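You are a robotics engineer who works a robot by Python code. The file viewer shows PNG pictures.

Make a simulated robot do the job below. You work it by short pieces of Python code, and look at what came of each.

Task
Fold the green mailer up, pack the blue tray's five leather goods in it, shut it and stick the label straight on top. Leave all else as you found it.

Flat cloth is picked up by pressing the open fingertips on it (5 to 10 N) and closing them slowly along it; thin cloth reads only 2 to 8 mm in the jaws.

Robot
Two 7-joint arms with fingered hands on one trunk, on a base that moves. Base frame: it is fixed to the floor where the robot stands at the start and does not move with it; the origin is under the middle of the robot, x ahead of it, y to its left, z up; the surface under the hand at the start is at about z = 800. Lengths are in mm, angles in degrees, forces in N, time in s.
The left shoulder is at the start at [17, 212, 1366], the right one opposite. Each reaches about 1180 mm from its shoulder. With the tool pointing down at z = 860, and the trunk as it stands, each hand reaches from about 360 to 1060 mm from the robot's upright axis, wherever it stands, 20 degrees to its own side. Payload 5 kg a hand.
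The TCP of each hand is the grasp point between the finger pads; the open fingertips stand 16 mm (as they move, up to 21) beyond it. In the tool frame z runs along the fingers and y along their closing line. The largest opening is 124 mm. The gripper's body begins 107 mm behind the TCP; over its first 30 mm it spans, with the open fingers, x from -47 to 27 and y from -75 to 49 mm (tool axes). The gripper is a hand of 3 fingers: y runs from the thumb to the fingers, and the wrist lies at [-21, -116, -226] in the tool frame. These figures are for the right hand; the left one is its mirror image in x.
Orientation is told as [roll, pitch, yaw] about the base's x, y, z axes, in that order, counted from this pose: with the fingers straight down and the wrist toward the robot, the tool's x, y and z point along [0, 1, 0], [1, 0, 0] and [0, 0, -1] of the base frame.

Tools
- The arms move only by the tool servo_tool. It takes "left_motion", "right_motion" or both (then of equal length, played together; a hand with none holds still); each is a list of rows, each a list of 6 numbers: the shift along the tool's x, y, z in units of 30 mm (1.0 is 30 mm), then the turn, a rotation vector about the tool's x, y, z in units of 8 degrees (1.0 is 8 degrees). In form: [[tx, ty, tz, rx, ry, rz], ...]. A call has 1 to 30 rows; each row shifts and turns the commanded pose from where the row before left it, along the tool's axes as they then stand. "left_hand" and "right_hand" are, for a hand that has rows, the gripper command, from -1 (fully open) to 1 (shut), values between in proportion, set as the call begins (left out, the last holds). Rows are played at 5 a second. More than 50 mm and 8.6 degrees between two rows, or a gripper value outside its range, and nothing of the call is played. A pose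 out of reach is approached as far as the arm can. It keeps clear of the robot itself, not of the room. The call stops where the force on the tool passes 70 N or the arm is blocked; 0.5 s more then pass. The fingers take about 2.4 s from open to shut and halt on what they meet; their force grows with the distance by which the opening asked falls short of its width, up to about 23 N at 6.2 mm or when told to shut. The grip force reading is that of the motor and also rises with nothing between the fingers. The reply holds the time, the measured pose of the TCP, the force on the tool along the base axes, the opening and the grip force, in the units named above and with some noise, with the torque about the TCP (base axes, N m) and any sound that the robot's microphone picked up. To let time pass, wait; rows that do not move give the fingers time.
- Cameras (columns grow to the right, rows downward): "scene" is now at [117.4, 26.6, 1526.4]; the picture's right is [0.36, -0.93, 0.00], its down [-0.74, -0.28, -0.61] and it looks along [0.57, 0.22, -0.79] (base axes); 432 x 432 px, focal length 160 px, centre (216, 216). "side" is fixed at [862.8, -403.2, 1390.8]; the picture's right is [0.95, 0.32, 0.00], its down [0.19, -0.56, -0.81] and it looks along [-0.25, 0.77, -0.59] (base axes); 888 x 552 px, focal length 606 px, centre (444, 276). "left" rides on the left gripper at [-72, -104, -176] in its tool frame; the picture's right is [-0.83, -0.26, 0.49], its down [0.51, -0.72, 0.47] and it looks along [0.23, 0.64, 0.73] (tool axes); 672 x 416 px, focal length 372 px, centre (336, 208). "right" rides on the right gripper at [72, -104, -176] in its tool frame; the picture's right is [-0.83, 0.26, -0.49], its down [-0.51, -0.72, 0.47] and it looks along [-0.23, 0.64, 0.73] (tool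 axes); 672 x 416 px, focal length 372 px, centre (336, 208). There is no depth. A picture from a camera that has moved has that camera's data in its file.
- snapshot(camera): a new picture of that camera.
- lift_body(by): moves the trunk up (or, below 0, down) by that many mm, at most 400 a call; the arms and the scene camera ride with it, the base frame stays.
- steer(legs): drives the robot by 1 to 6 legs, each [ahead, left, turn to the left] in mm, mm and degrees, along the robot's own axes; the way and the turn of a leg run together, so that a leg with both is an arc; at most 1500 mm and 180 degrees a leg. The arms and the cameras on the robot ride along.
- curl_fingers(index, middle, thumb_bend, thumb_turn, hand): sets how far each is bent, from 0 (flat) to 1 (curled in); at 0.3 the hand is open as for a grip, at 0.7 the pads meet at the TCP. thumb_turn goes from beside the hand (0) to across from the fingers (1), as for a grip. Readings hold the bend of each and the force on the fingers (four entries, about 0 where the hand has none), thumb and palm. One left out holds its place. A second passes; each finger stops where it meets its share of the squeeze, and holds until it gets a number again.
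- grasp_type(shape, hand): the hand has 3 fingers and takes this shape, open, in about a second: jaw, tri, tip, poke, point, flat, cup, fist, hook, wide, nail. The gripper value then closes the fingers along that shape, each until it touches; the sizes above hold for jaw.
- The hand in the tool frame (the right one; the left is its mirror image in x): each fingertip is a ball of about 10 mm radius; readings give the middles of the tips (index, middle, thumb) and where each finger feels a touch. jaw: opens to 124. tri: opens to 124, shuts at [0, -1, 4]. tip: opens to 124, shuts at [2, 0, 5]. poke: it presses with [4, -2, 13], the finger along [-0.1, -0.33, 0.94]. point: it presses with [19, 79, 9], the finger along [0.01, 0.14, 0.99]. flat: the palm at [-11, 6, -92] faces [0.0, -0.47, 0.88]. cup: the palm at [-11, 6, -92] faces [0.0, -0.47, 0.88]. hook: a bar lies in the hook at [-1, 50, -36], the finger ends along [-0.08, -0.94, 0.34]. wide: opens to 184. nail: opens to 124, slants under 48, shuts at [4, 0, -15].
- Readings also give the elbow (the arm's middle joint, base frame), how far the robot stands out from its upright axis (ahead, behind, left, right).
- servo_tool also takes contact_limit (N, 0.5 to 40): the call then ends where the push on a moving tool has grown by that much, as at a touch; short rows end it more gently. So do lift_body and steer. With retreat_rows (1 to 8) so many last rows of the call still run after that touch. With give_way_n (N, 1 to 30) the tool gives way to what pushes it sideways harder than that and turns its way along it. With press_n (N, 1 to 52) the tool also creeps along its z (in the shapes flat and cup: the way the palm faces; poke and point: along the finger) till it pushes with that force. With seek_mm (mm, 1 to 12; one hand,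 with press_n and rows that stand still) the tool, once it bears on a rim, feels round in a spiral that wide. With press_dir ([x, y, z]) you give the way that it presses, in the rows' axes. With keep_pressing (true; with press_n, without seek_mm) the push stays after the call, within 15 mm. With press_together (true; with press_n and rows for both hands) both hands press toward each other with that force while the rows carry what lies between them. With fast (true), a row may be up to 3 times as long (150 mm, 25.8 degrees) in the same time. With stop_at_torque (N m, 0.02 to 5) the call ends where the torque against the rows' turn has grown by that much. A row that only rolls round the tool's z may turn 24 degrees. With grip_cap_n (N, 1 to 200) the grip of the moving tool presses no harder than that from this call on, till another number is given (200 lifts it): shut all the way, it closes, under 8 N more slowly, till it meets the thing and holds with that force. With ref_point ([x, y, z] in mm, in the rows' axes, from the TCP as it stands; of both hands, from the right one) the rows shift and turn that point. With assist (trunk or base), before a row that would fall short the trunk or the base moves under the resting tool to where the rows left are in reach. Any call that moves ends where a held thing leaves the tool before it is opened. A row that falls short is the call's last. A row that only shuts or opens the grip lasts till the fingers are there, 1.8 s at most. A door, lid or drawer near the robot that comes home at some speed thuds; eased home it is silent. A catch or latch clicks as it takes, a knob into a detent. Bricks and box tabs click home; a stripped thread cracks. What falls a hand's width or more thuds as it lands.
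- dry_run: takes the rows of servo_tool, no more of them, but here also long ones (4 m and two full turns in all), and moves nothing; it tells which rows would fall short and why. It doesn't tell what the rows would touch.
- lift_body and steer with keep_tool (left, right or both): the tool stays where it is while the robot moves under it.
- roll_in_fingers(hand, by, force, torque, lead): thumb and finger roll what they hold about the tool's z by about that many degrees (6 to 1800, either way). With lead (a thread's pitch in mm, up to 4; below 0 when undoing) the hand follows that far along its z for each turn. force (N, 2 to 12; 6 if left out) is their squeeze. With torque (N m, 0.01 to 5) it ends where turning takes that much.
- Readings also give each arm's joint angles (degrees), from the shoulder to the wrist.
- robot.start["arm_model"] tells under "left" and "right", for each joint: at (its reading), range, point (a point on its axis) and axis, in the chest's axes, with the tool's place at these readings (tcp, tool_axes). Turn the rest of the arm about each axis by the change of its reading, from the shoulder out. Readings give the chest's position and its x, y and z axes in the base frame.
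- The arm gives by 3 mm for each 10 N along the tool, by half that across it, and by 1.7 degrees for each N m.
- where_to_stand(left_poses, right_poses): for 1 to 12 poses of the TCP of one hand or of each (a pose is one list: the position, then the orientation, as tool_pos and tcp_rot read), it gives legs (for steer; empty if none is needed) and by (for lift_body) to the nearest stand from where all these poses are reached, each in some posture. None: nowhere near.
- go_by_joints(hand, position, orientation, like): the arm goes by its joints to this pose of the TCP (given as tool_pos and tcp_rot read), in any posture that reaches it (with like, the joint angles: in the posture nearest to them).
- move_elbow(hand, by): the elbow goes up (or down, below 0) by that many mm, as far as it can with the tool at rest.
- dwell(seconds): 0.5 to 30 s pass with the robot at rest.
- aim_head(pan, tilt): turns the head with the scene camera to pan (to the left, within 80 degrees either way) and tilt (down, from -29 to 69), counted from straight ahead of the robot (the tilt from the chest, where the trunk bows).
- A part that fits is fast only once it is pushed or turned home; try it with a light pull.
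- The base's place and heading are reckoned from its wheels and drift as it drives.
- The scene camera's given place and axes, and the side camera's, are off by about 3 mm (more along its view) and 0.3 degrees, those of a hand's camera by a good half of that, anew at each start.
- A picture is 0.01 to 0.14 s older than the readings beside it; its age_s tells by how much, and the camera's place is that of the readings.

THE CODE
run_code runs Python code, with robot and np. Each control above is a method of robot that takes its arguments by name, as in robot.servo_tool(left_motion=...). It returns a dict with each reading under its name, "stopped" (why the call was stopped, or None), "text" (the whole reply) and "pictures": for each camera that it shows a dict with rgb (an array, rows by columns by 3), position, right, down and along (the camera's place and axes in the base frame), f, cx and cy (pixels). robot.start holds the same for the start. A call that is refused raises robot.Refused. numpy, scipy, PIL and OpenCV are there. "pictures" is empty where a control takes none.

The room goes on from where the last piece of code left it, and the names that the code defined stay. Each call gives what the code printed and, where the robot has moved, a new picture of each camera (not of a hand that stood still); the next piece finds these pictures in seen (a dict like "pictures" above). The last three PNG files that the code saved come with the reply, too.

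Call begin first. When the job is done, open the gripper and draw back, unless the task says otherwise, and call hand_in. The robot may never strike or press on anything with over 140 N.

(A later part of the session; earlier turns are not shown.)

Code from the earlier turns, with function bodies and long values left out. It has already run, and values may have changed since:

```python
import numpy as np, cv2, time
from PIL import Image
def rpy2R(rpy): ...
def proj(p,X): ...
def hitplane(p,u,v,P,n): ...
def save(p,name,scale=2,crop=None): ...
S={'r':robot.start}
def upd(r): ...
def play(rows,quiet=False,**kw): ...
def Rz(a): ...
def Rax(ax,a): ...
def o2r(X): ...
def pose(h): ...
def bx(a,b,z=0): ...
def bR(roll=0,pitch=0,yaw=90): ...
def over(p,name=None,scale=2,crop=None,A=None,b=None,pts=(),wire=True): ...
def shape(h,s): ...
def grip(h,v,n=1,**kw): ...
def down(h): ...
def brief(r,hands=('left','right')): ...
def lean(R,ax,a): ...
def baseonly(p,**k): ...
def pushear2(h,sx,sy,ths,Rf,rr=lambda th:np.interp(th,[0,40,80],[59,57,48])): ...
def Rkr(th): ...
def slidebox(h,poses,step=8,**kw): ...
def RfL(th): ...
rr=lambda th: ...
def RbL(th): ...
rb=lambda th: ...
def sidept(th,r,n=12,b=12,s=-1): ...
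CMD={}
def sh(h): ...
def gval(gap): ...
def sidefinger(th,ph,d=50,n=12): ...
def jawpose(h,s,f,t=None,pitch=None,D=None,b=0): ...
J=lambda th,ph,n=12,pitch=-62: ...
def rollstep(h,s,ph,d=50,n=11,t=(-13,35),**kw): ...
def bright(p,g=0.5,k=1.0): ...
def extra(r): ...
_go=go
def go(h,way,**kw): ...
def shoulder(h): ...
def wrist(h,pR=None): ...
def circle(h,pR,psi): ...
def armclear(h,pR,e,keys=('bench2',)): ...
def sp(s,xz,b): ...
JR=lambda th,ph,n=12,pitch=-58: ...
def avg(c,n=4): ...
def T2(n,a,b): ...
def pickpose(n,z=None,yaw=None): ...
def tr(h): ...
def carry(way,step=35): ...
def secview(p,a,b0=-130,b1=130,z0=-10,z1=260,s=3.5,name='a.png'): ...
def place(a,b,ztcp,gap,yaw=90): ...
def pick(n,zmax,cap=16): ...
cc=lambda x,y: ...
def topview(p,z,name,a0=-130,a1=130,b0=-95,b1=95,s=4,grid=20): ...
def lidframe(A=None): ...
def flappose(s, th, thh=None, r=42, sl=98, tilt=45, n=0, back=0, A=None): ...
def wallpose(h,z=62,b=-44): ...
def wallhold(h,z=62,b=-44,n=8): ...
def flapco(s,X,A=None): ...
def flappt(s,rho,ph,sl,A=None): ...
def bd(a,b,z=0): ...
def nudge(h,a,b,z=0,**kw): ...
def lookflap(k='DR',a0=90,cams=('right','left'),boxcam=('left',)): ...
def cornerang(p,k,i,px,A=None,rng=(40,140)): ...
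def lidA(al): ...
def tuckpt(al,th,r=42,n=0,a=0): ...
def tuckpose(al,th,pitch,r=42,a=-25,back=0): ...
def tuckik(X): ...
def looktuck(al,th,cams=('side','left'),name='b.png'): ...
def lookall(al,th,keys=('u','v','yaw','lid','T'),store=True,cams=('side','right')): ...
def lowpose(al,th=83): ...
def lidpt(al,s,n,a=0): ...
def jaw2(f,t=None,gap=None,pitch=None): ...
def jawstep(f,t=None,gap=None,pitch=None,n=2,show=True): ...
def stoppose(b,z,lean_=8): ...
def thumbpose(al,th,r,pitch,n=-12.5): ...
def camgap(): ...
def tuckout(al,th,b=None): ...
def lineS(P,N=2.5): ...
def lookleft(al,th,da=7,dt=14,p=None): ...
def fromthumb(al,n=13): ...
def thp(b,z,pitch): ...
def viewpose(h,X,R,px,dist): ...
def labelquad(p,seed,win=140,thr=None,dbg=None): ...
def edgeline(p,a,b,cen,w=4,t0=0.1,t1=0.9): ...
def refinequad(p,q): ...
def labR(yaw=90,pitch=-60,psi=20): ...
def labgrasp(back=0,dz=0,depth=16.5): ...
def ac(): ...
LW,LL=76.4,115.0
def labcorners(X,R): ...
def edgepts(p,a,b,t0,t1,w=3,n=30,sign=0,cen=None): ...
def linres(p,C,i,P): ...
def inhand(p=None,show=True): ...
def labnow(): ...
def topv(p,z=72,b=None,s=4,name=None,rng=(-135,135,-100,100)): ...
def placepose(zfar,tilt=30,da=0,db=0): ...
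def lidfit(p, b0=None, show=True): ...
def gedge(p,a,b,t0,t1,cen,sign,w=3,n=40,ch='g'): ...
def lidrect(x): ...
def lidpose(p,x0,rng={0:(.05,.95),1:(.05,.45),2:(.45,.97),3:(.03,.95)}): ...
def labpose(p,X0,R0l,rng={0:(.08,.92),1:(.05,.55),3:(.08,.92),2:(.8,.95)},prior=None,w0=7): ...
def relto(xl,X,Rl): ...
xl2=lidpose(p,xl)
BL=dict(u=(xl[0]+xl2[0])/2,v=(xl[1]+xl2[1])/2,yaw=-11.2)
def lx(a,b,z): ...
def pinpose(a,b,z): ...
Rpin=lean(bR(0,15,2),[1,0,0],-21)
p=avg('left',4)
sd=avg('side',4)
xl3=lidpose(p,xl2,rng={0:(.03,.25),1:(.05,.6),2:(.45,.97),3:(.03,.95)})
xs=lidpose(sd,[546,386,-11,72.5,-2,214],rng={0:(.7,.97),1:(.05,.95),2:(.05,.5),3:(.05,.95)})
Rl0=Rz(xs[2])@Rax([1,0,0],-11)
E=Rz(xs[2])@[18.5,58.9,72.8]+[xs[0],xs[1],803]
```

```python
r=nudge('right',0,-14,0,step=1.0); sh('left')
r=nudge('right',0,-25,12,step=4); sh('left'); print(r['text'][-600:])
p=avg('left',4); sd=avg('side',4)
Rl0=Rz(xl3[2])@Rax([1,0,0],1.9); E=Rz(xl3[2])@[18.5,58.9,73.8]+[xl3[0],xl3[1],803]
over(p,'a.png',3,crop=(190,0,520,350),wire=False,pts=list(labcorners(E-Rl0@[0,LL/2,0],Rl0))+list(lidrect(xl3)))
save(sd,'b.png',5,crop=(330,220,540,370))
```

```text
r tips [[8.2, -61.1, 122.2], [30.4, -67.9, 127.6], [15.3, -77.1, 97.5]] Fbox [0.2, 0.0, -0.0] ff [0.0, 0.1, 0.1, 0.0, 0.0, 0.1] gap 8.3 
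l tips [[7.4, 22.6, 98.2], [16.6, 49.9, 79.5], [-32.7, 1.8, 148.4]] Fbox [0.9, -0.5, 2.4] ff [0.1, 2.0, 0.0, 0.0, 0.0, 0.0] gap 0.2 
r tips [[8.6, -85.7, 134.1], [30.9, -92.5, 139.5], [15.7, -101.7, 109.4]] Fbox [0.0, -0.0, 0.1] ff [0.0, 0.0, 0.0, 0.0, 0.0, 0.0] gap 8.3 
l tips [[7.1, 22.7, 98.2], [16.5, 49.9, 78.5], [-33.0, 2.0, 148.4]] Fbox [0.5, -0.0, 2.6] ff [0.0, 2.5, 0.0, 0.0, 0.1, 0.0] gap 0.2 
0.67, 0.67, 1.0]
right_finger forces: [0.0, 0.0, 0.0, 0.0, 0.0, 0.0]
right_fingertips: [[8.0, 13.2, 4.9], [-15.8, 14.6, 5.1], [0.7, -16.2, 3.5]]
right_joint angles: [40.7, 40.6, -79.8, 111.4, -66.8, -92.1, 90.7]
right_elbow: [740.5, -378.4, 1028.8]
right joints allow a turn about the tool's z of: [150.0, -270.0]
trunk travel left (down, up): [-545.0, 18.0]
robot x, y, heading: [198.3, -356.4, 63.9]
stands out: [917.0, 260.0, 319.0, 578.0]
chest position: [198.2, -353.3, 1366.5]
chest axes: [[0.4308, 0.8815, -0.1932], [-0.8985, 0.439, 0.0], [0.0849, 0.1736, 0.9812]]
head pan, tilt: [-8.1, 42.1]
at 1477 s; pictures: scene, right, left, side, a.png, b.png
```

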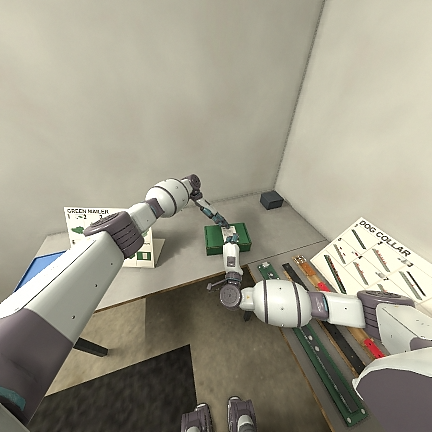

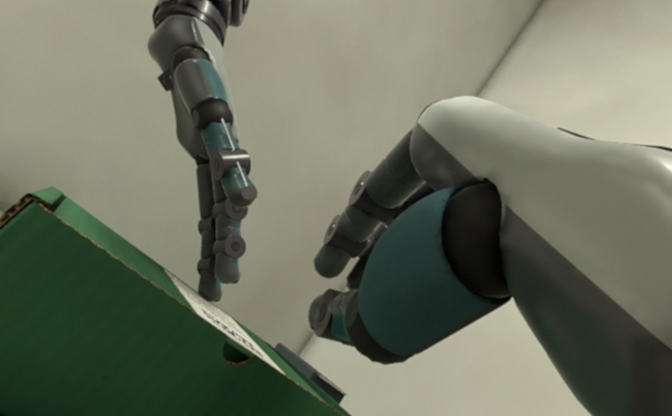

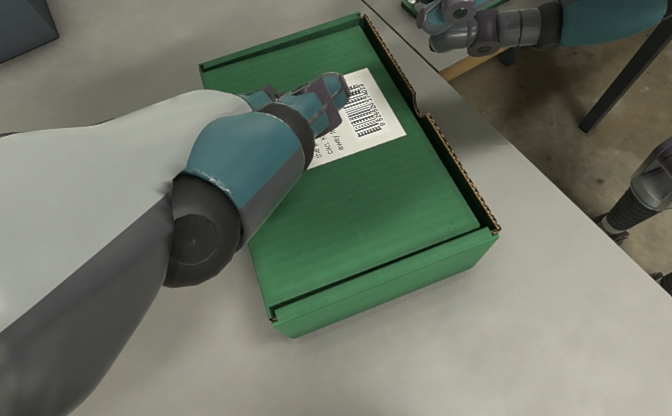

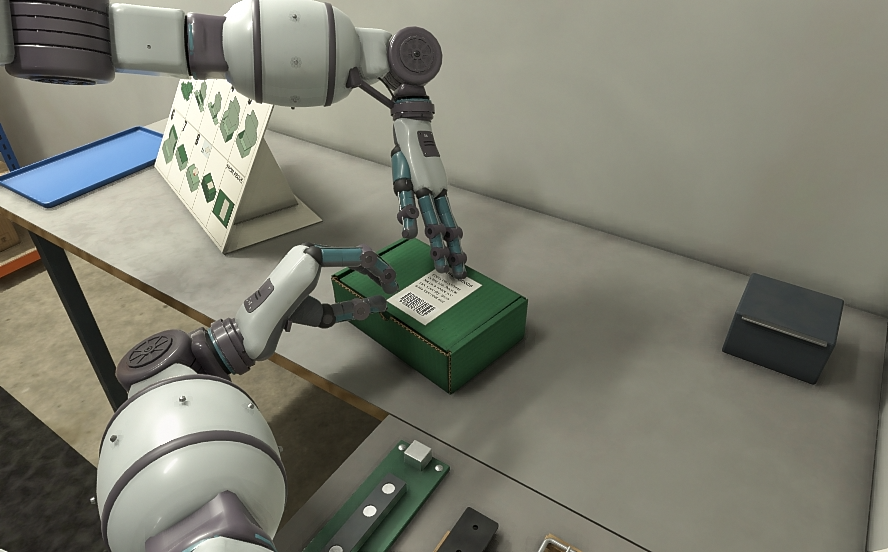

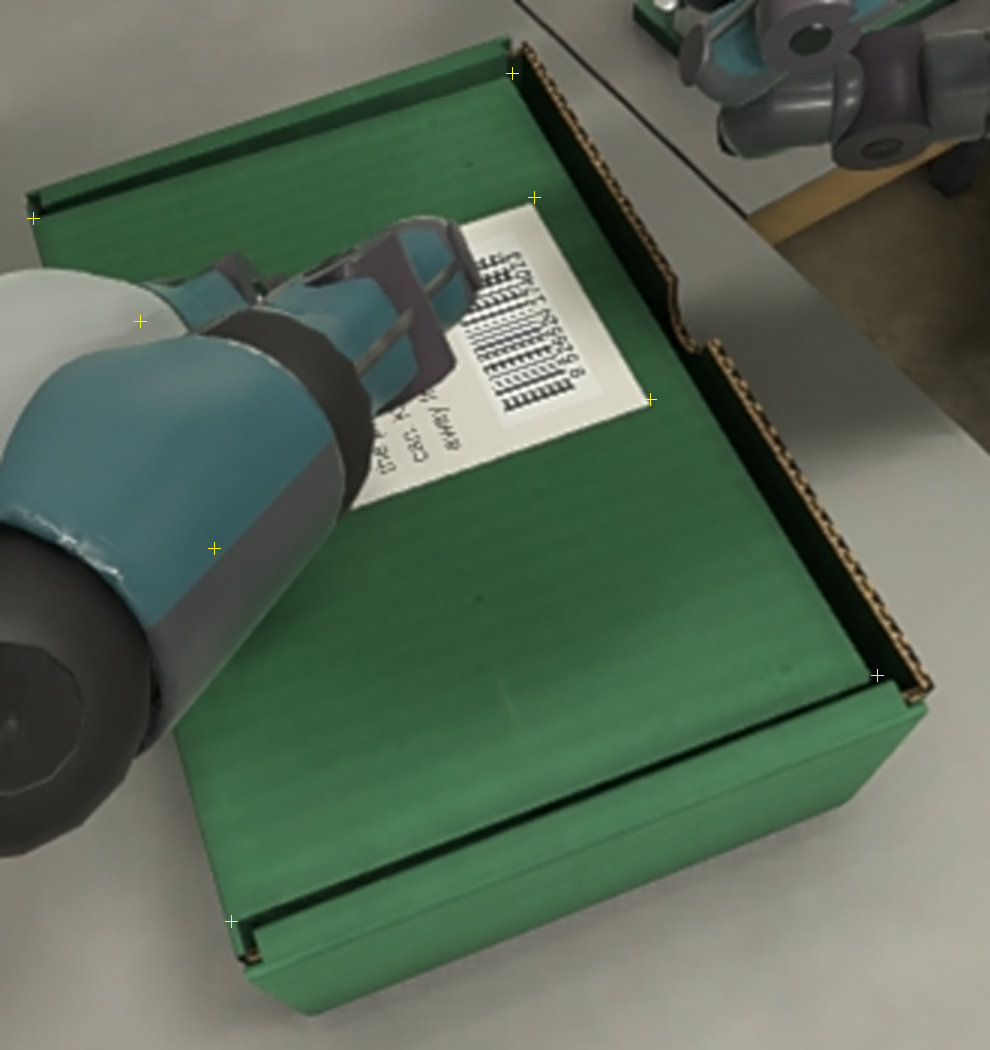

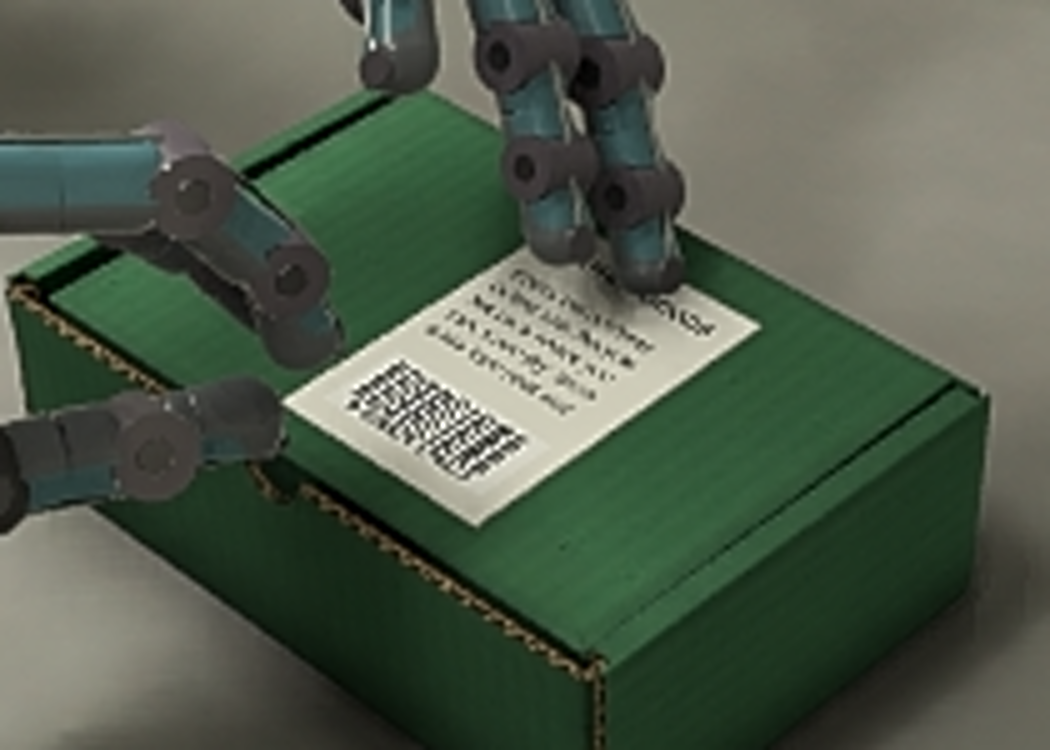

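```python
r=play({'left':[[0]*6]*10},press_n=8,press_dir=down('left'),quiet=True); sh('left'); CMD['left']=None
r=_go('left',(pose('left')[0]+[0,0,25],Rpin),step=4,fresh=True)
p,R=pose('right')
r=_go('right',(p+bd(40,-30,90),bR(-10,-45,100)),step=12,astep=3,fresh=True,show=False); brief(r,('right',)); print(ac())
Rpin=lean(bR(0,15,8),[1,0,0],-8)
go('left',pinpose(0,125,190),step=15,astep=4,show=False); brief(S['r'],('left',))
p=avg('left',4); save(p,'a.png',2)
```

```text
l tips [[6.2, 22.3, 95.5], [15.1, 49.7, 77.1], [-34.7, 1.3, 144.9]] Fbox [-0.8, -0.1, 5.9] ff [0.1, 7.1, 0.0, 0.1, 0.1, 0.0] gap 0.2 
l tips [[6.3, 21.2, 111.2], [14.3, 48.6, 90.9], [-32.1, 0.9, 162.9]] Fbox [0.0, -0.4, -0.3] ff [0.0, 0.1, 0.1, 0.0, 0.1, 0.0] gap 0.2 
t=1484.3 stopped=None
  right: pos=[570.2, 250.6, 1018.3] rot=[-10.0, -45.0, 88.8] F=[-0.5, -0.1, -0.2] gap=8.3 ff=[0.0, 0.0, 0.0, 0.0, 0.0, 0.0] J=[48, 63, -75, 135, -34, -70, 87] elb=[917, -226, 1168]
[('dog', 92), ('bench2', 199)]
t=1486.4 stopped=None
  left: pos=[430.9, 501.0, 1008.5] rot=[-8.5, 16.1, -5.5] F=[0.1, 0.1, -0.2] gap=0.2 ff=[0.0, 0.0, 0.0, 0.0, 0.0, 0.0] J=[87, 12, -73, 51, 91, -83, -46] elb=[86, 234, 1255]
at 1486 s; pictures: scene, right, left, side, a.png
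```

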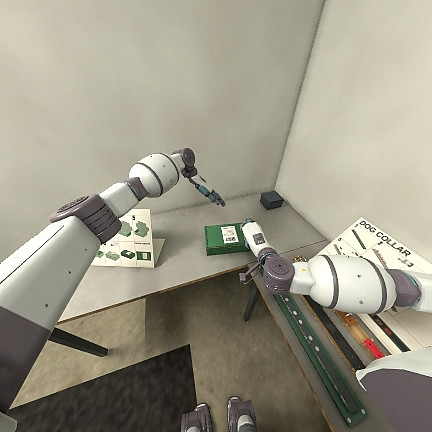

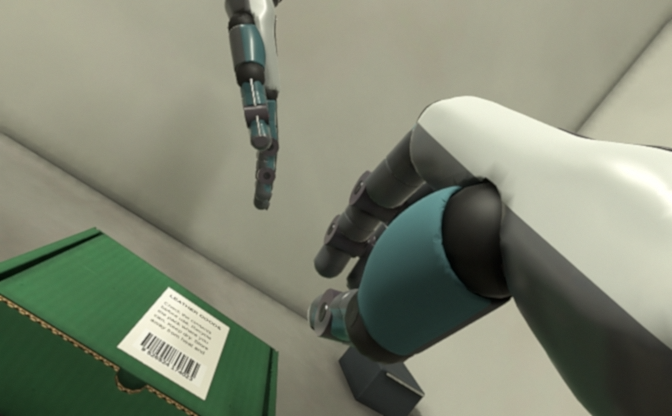

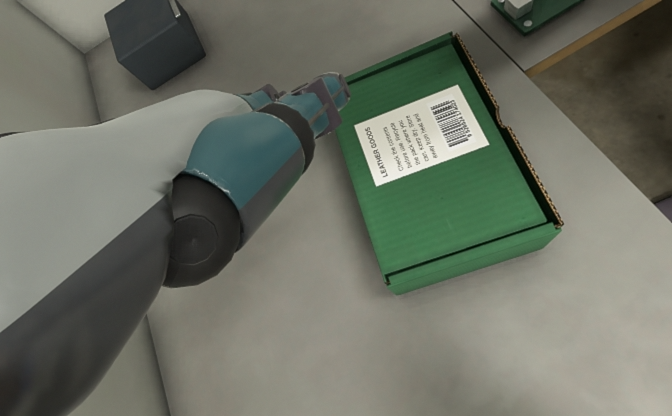

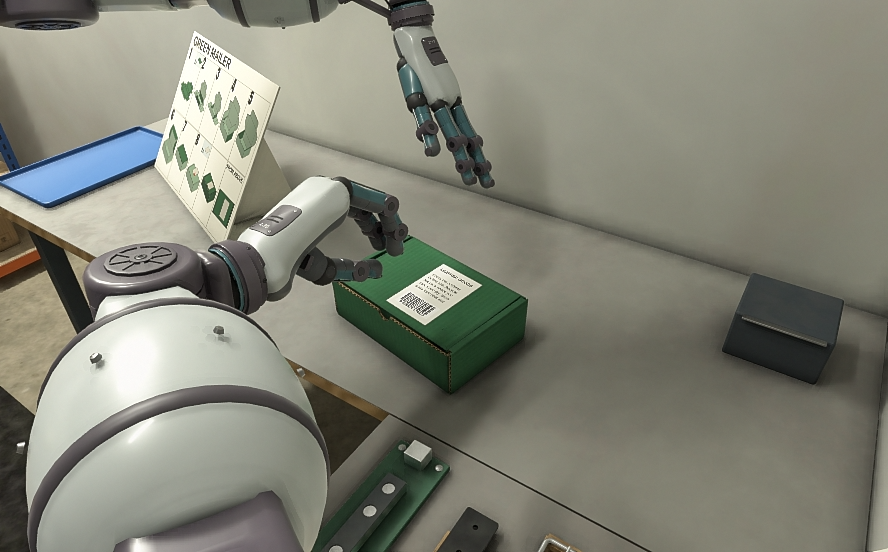

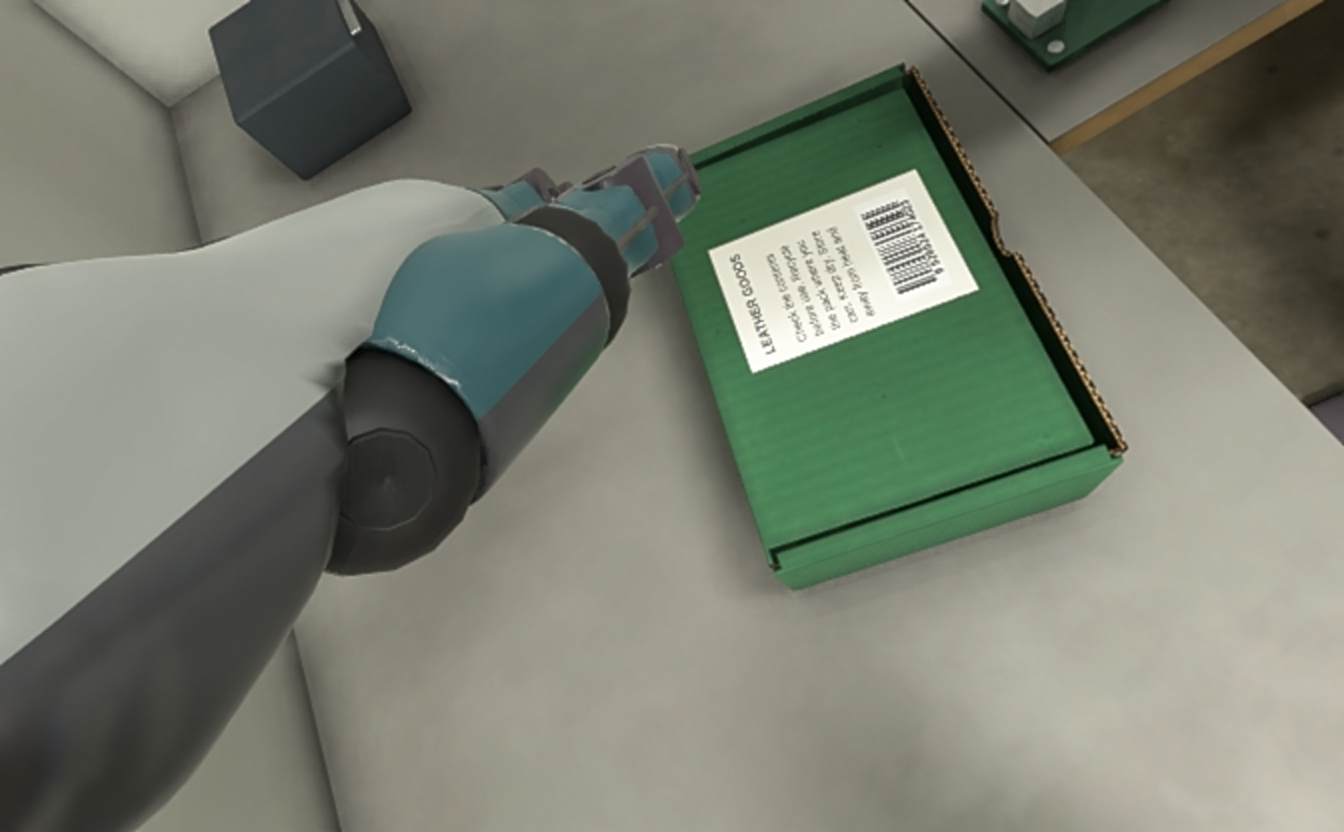

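```python
def measure(p,x0,rng):
    x=lidpose(p,x0,rng=rng); R=Rz(x[2])@Rax([1,0,0],-x[4]); O=Rz(x[2])@[0,79.,0]+[x[0],x[1],803+x[3]]
    Xl=O+R@[19,-77.5,0.6]; q=proj(p,labcorners(Xl,R)); q=refinequad(p,q)
    C=np.array([(hitplane(p,*c,O+R@[0,0,0.6],R[:,2])-O)@R for c in q])[:,:2]+[0,79]
    d=(C[0]+C[1]-C[2]-C[3])/2; e=(C[1]+C[2]-C[0]-C[3])/2
    print('centre',C.mean(0).round(1),'size',np.linalg.norm(e).round(1),np.linalg.norm(d).round(1),'skew',np.degrees(np.arctan2(-d[0],d[1])).round(2),np.degrees(np.arctan2(e[1],e[0])).round(2)); return x
RG={0:(.03,.7),1:(.2,.95),2:(.03,.97),3:(.03,.95)}
xl4=measure(p,xl3,RG)
def presspt(a,b,n=8):
    zt=74-(79-b)*np.tan(np.radians(2))+8
    _go('left',pinpose(a,b,zt+9),step=12,astep=4,pad=1,show=False,fresh=True)
    r=_go('left',pinpose(a,b,zt-4),step=1.5,pad=0,contact_limit=1.5,show=False)
    r=play({'left':[[0]*6]*10},press_n=n,press_dir=down('left'),quiet=True); sh('left'); CMD['left']=None
    _go('left',pinpose(a,b,zt+12),step=5,pad=1,show=False,fresh=True)
go('left',pinpose(19,30,120),step=15,show=False)
presspt(19,1,10)
```

```text
lid [540.36 384.68 -11.24  77.15  -1.9  212.86] rms [0.45, 0.11, 0.1, 0.08]
centre [16.4  0.2] size 75.8 113.2 skew 0.39 0.4
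l tips [[11.9, -30.6, 87.5], [18.7, 0.4, 75.0], [-25.1, -67.0, 130.7]] Fbox [-2.5, -0.3, 7.1] ff [0.0, 9.3, 0.1, 0.0, 0.0, 0.0] gap 0.2
at 1496 s; pictures: scene, left, side
```

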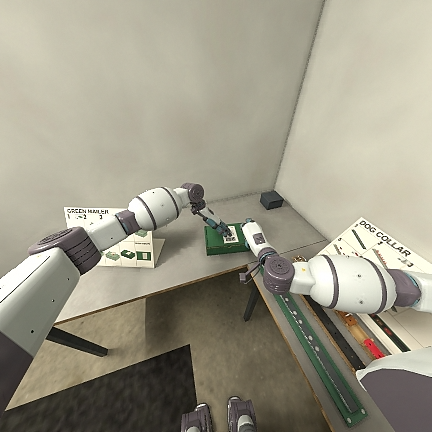

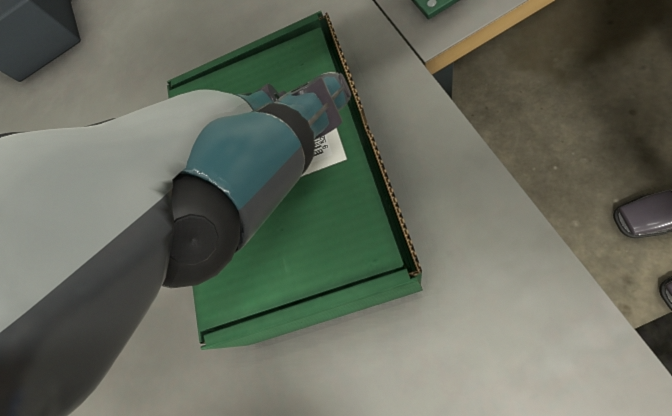

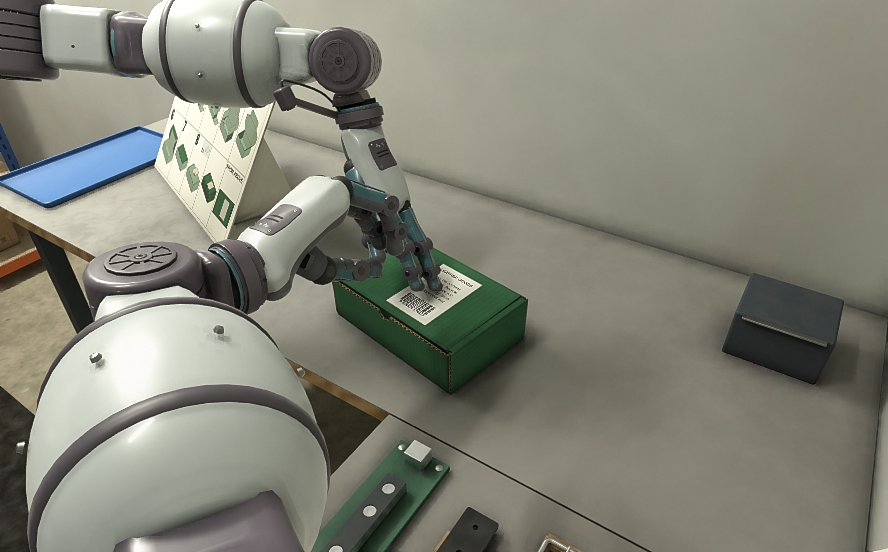

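```python
r=_go('right',[(np.array([700,290,1025.]),rpy2R((-5,-30,100))),(np.array([800,330,1020.]),rpy2R((0,-10,120)))],step=15,astep=4,fresh=True,show=False); brief(r,('right',)); print(ac())
for a,b in ((-9,-44),(18,-44),(45,-44),(45,1),(45,47),(-9,47),(-9,1)):
    presspt(a,b,9)
    if armclear('left',pose('left'),o2r(S['r']['left_elbow']),('card',))[0]<25: print('card near'); break
brief(S['r'],('left',))
```

```text
t=1500.1 stopped=None
  right: pos=[798.2, 331.4, 1018.4] rot=[-0.1, -10.2, 120.4] F=[0.0, -0.0, 0.4] gap=8.3 ff=[0.0, 0.0, 0.1, 0.1, 0.0, 0.1] J=[90, 73, -94, 95, 109, -33, -32] elb=[956, -216, 1329]
   near right ['elbow-wall2:64']
[('dog', 155), ('bench2', 285)]
l tips [[-17.4, -75.7, 87.6], [-11.6, -44.6, 74.1], [-54.2, -111.5, 131.5]] Fbox [-2.4, -0.3, 6.4] ff [0.1, 9.1, 0.1, 0.0, 0.0, 0.0] gap 0.2 
l tips [[10.1, -75.6, 87.1], [16.7, -44.2, 74.7], [-26.9, -111.2, 130.8]] Fbox [-1.8, -0.5, 6.0] ff [0.0, 9.0, 0.0, 0.1, 0.1, 0.0] gap 0.2 
l tips [[36.6, -75.4, 86.5], [43.2, -44.1, 74.1], [-0.3, -111.0, 130.4]] Fbox [-2.3, -0.9, 5.9] ff [0.0, 8.9, 0.1, 0.0, 0.0, 0.1] gap 0.2 
l tips [[37.3, -31.2, 89.0], [42.0, -0.8, 76.3], [0.4, -67.1, 132.6]] Fbox [-1.9, 0.2, 6.7] ff [0.1, 8.4, 0.1, 0.0, 0.1, 0.0] gap 0.2 
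l tips [[38.8, 13.5, 89.1], [45.0, 44.4, 77.2], [1.7, -21.9, 132.9]] Fbox [-1.8, -0.6, 6.5] ff [0.0, 7.6, 0.0, 0.1, 0.1, 0.0] gap 0.2 
l tips [[-18.5, 14.2, 88.4], [-12.1, 45.6, 77.2], [-55.1, -21.7, 132.3]] Fbox [-2.2, -0.1, 6.3] ff [0.0, 8.9, 0.1, 0.0, 0.0, 0.1] gap 0.2 
l tips [[-17.0, -31.2, 89.2], [-10.9, -0.3, 75.9], [-53.8, -67.0, 132.9]] Fbox [-2.1, -0.2, 6.3] ff [0.0, 8.0, 0.0, 0.0, 0.1, 0.0] gap 0.2 
t=1552.6 stopped=None
  left: pos=[398.1, 380.7, 906.1] rot=[-8.7, 17.8, -5.6] F=[-0.1, 0.3, -0.2] gap=0.2 ff=[0.0, 0.0, 0.1, 0.1, 0.1, 0.1] J=[73, 22, -72, 77, 81, -79, -33] elb=[-8, 193, 1162]
   near left ['fore-card:88', 'knuck-box:89']
at 1553 s; pictures: scene, right, left, side
```

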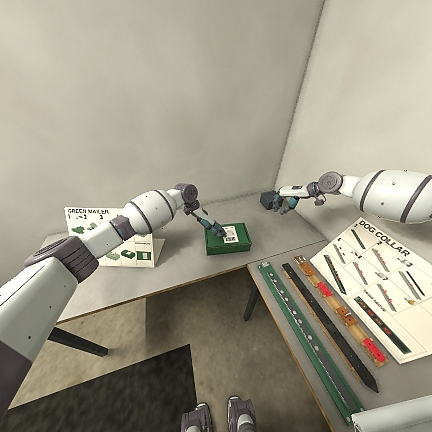

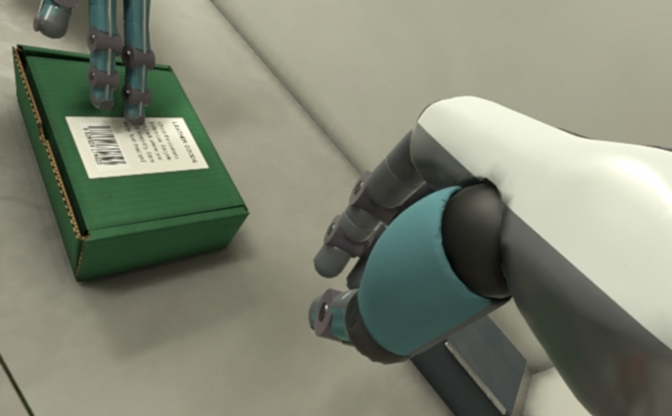

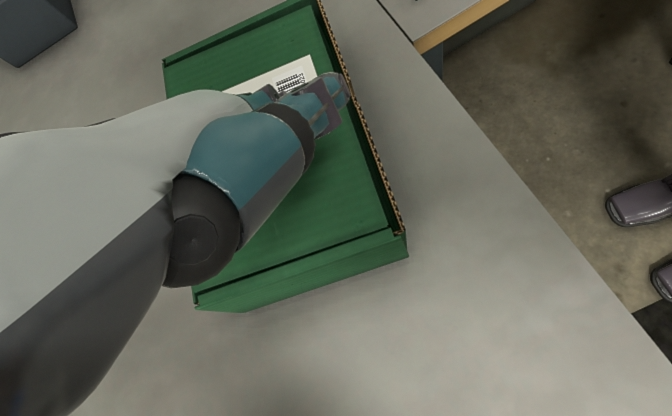

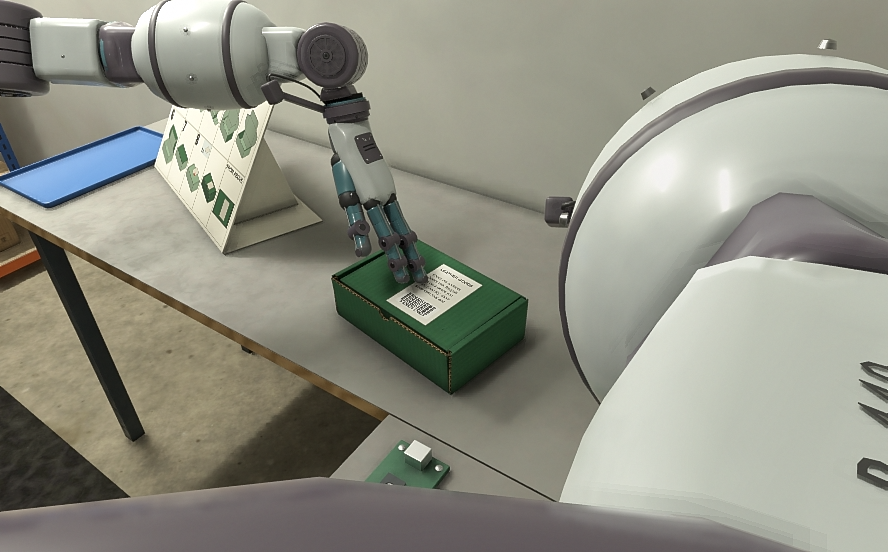

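```python
r=upd(robot.move_elbow(hand='right',by=-170)); brief(r,('right',)); print(ac()); CMD['right']=None
def both():
    p=avg('right',4); q=proj(p,labcorners(lx(20,2,73),Rz(BL['yaw'])@Rax([1,0,0],2))); 
    return p,q
pa,_=both()
_go('left',pinpose(10,-20,90),step=8,pad=1,show=False,fresh=True)
r=_go('left',pinpose(10,-20,75),step=1,pad=0,contact_limit=1.0,show=False)
d=pose('left')[1].T@bd(1.0,0,0)/30
r=play({'left':[[0]*6]*4+[[*d,0,0,0]]*6+[[0]*6]*2},press_n=2,press_dir=down('left'),quiet=True); sh('left')
_go('left',[pinpose(16,-20,95),pinpose(-30,-10,150),pinpose(-110,0,200)],step=10,pad=1,show=False,fresh=True)
pb,_=both()
im=np.hstack([over(q,None,3.5,crop=(0,30,270,300),wire=False) for q in (pa,pb)]); Image.fromarray(im).save('a.png')
def shift(pa,pb,box):
    x0,y0,x1,y1=box; a=np.asarray(pa['rgb'])[y0:y1,x0:x1].mean(2).astype(np.float32); b=np.asarray(pb['rgb'])[y0:y1,x0:x1].mean(2).astype(np.float32)
    return np.round(cv2.phaseCorrelate(a,b,cv2.createHanningWindow(a.shape[::-1],cv2.CV_32F))[0],2)
print('label corner',shift(pa,pb,(70,155,115,200)),shift(pa,pb,(185,145,230,190)),'box corner',shift(pa,pb,(60,215,105,260)),shift(pa,pb,(225,190,270,235)))
```

```text
t=1555.3 stopped=None
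  right: pos=[798.1, 331.3, 1019.9] rot=[0.0, -10.3, 120.3] F=[-0.5, 0.3, 0.5] gap=8.3 ff=[0.0, 0.0, 0.0, 0.0, 0.0, 0.0] J=[40, 60, -25, 95, 85, -56, -28] elb=[917, -231, 1167]
[('dog', 92), ('bench2', 237)]
l tips [[8.9, -52.6, 90.2], [14.7, -22.1, 76.6], [-27.0, -88.1, 135.1]] Fbox [-0.2, 0.1, 1.8] ff [0.0, 1.2, 0.1, 0.0, 0.0, 0.1] gap 0.2 
label corner [ 0.58 -0.74] [ 0.73 -0.58] box corner [ 0.69 -0.75] [ 0.95 -0.4 ]
at 1567 s; pictures: scene, left, side, a.png
```

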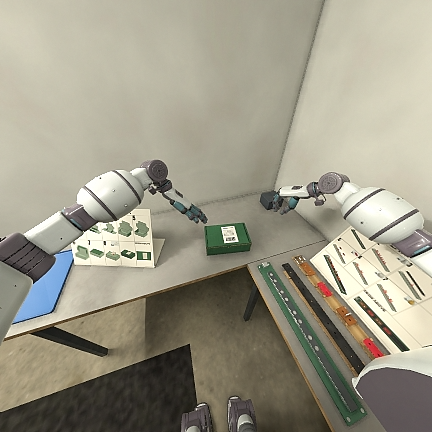

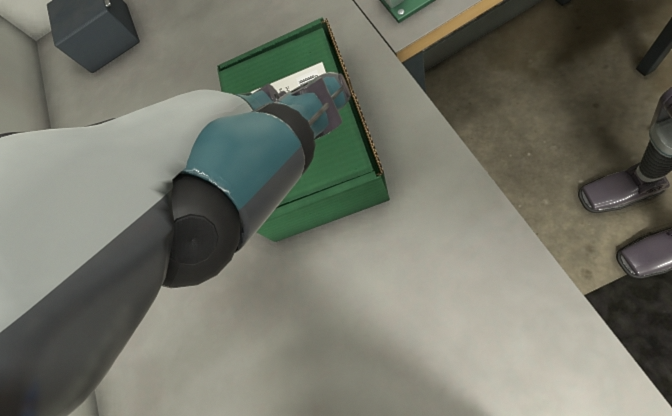

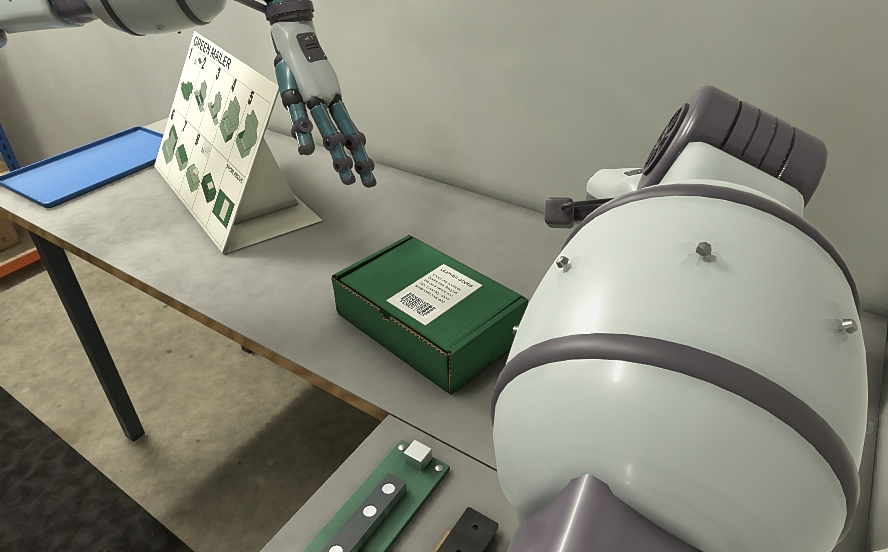

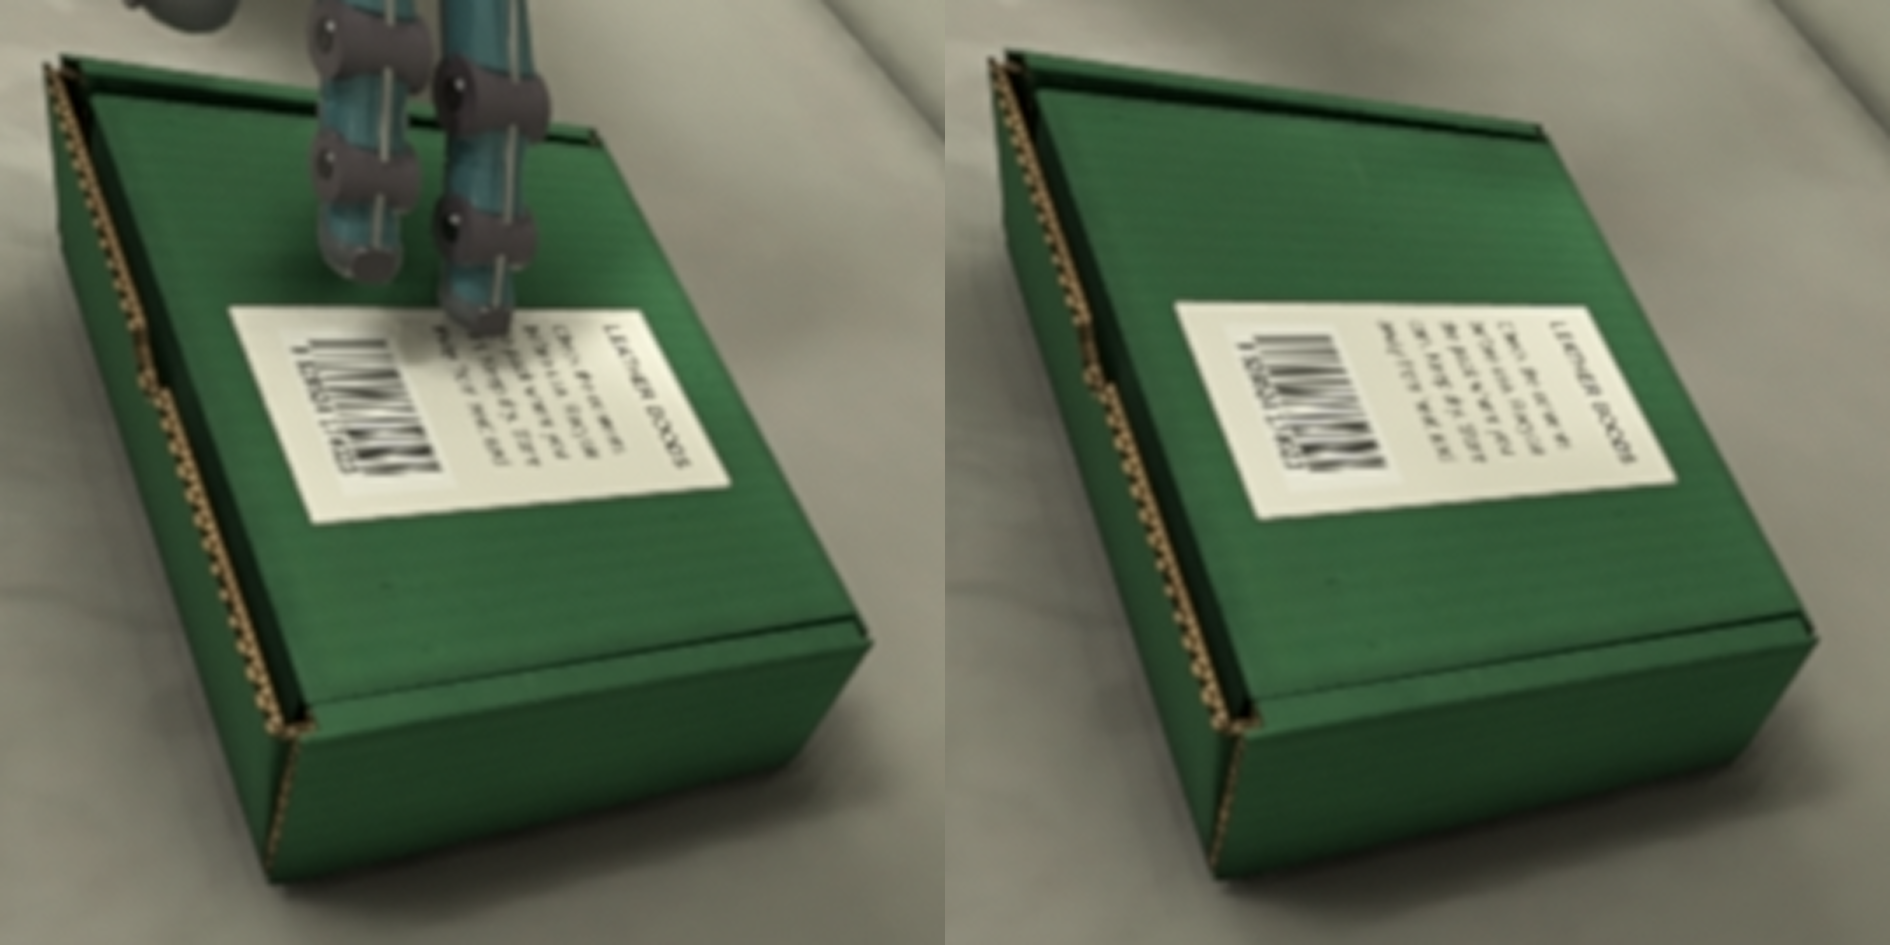

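```python
shape('left','jaw'); CMD['left']=None
go('left',(bx(-70,65,185),bR(0,0,0)),step=15,astep=4,val=gval(30),fresh=True,pad=4,show=False); brief(S['r'],('left',))
p=avg('left',4); RG={0:(.03,.95),1:(.05,.95),2:(.03,.97),3:(.03,.95)}
xl5=measure(p,[540.7,384.5,-11.2,73.5,-2,214],RG)
Image.fromarray(topv(p,z=71.5,b=dict(u=xl5[0],v=xl5[1],yaw=xl5[2]),s=4)).save('a.png')
xr=measure(pb,[544.5,386,-11.2,72.5,-2,214],RG)
```

```text
t=1572.0 stopped=None
  left: pos=[488.8, 461.0, 989.6] rot=[0.1, 0.0, -10.8] F=[-0.2, 0.2, 0.2] gap=30.4 ff=[0.0, 0.0, 0.1, 0.0, 0.1, 0.0] J=[76, 15, -62, 65, 88, -73, -52] elb=[53, 208, 1179]
   near left ['fore-card:86']
lid [541.1  385.11 -11.11  74.31  -1.97 214.24] rms [0.13, 0.09, 0.13, 0.07]
centre [16.5  0.9] size 76.3 114.1 skew 0.45 0.4
lid [543.55 384.52 -11.31  72.37  -1.44 214.06] rms [0.07, 0.22, 0.13, 0.17]
centre [16.4  1.3] size 77.0 114.9 skew 0.75 0.44
at 1572 s; pictures: scene, left, side, a.png
```

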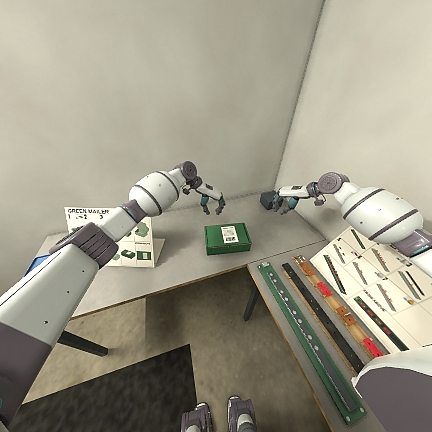

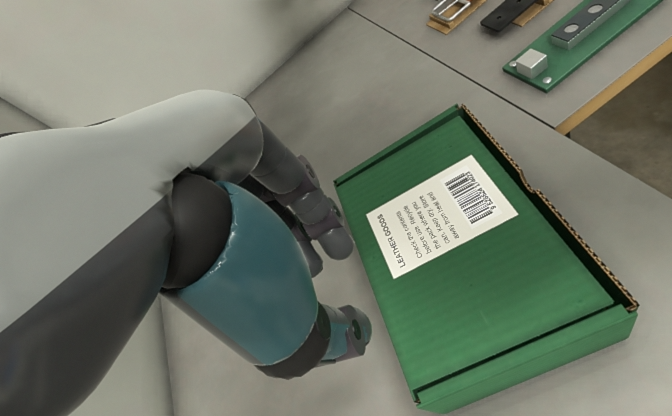

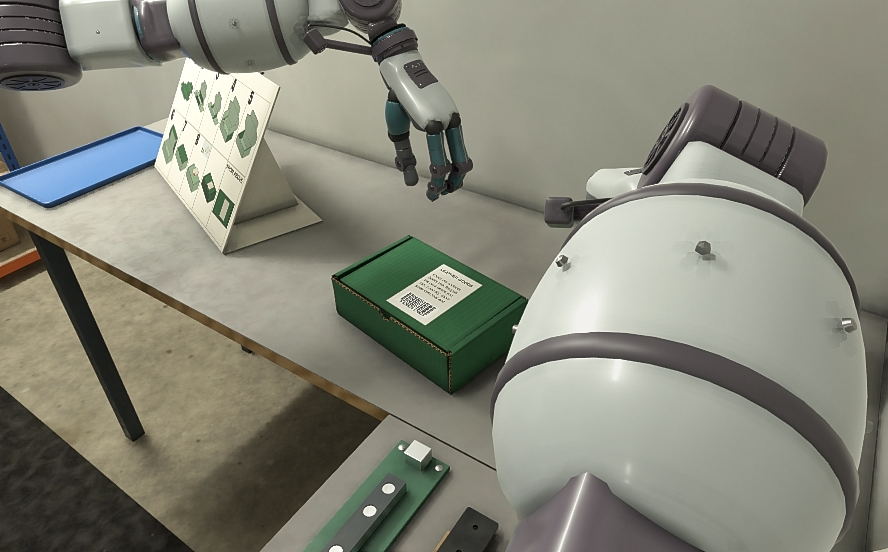

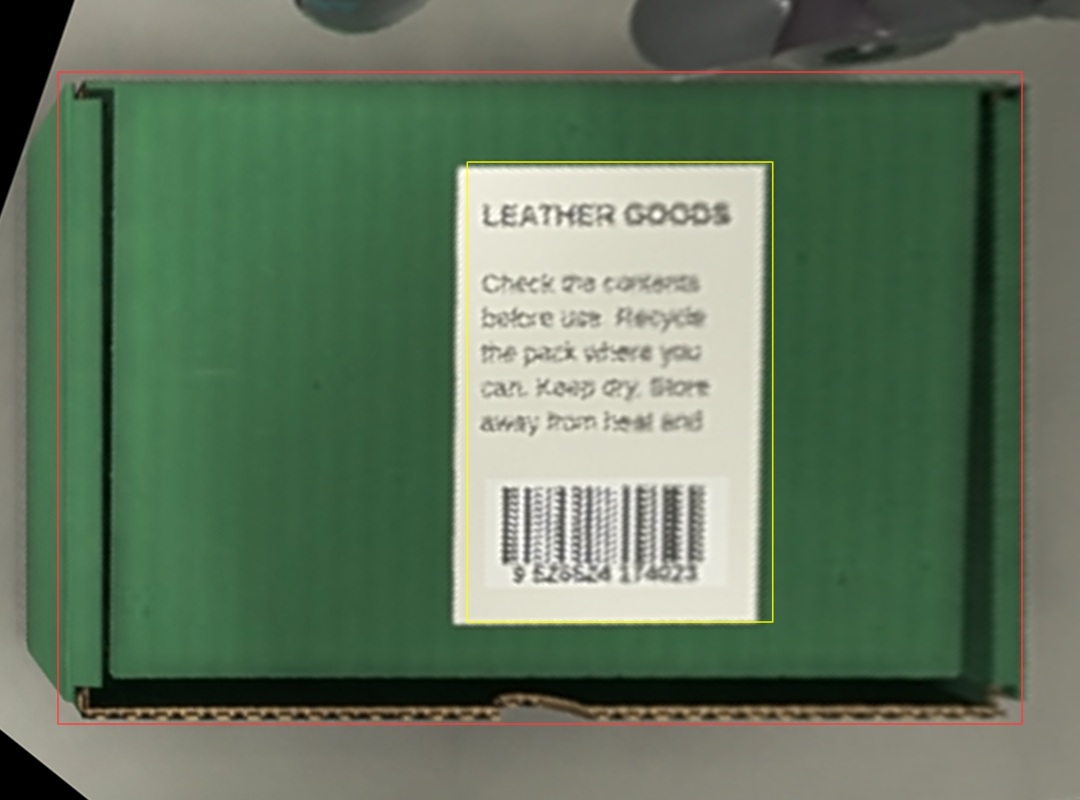

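```python
go('left',[(np.array([440,330,1030.]),rpy2R((0,0,20))),(np.array([330,130,1020.]),rpy2R((0,0,55)))],step=20,astep=5,val=-1,show=False); brief(S['r'],('left',))
go('right',[(np.array([800,240,1080.]),rpy2R((0,-5,100)))],step=15,astep=4,val=-1,fresh=True,show=False); brief(S['r'],('right',)); print(ac())
r=upd(robot.dwell(seconds=15))
sd=avg('side',3); s0=np.asarray(robot.start['pictures']['side']['rgb'])
Image.fromarray(np.vstack([s0,sd['rgb']])).save('a.png')
save(avg('scene',3),'b.png',2.5)
```

```text
t=1576.9 stopped=None
  left: pos=[329.8, 133.4, 1018.8] rot=[-0.0, -0.1, 55.0] F=[-0.2, -0.0, -0.0] gap=118.0 ff=[0.0, 0.0, 0.1, 0.0, 0.0, 0.1] J=[55, 42, -65, 144, 30, -92, 58] elb=[-172, 87, 1104]
t=1579.1 stopped=None
  right: pos=[799.6, 240.8, 1079.6] rot=[-0.0, -4.8, 100.0] F=[-0.0, -0.0, -0.4] gap=117.6 ff=[0.0, 0.0, 0.1, 0.0, 0.0, 0.0] J=[31, 76, -21, 115, 71, -54, 11] elb=[955, -318, 1259]
   near right ['elbow-wall2:65']
[('dog', 133), ('bench2', 321)]
at 1596 s; pictures: scene, right, left, side, a.png, b.png
```

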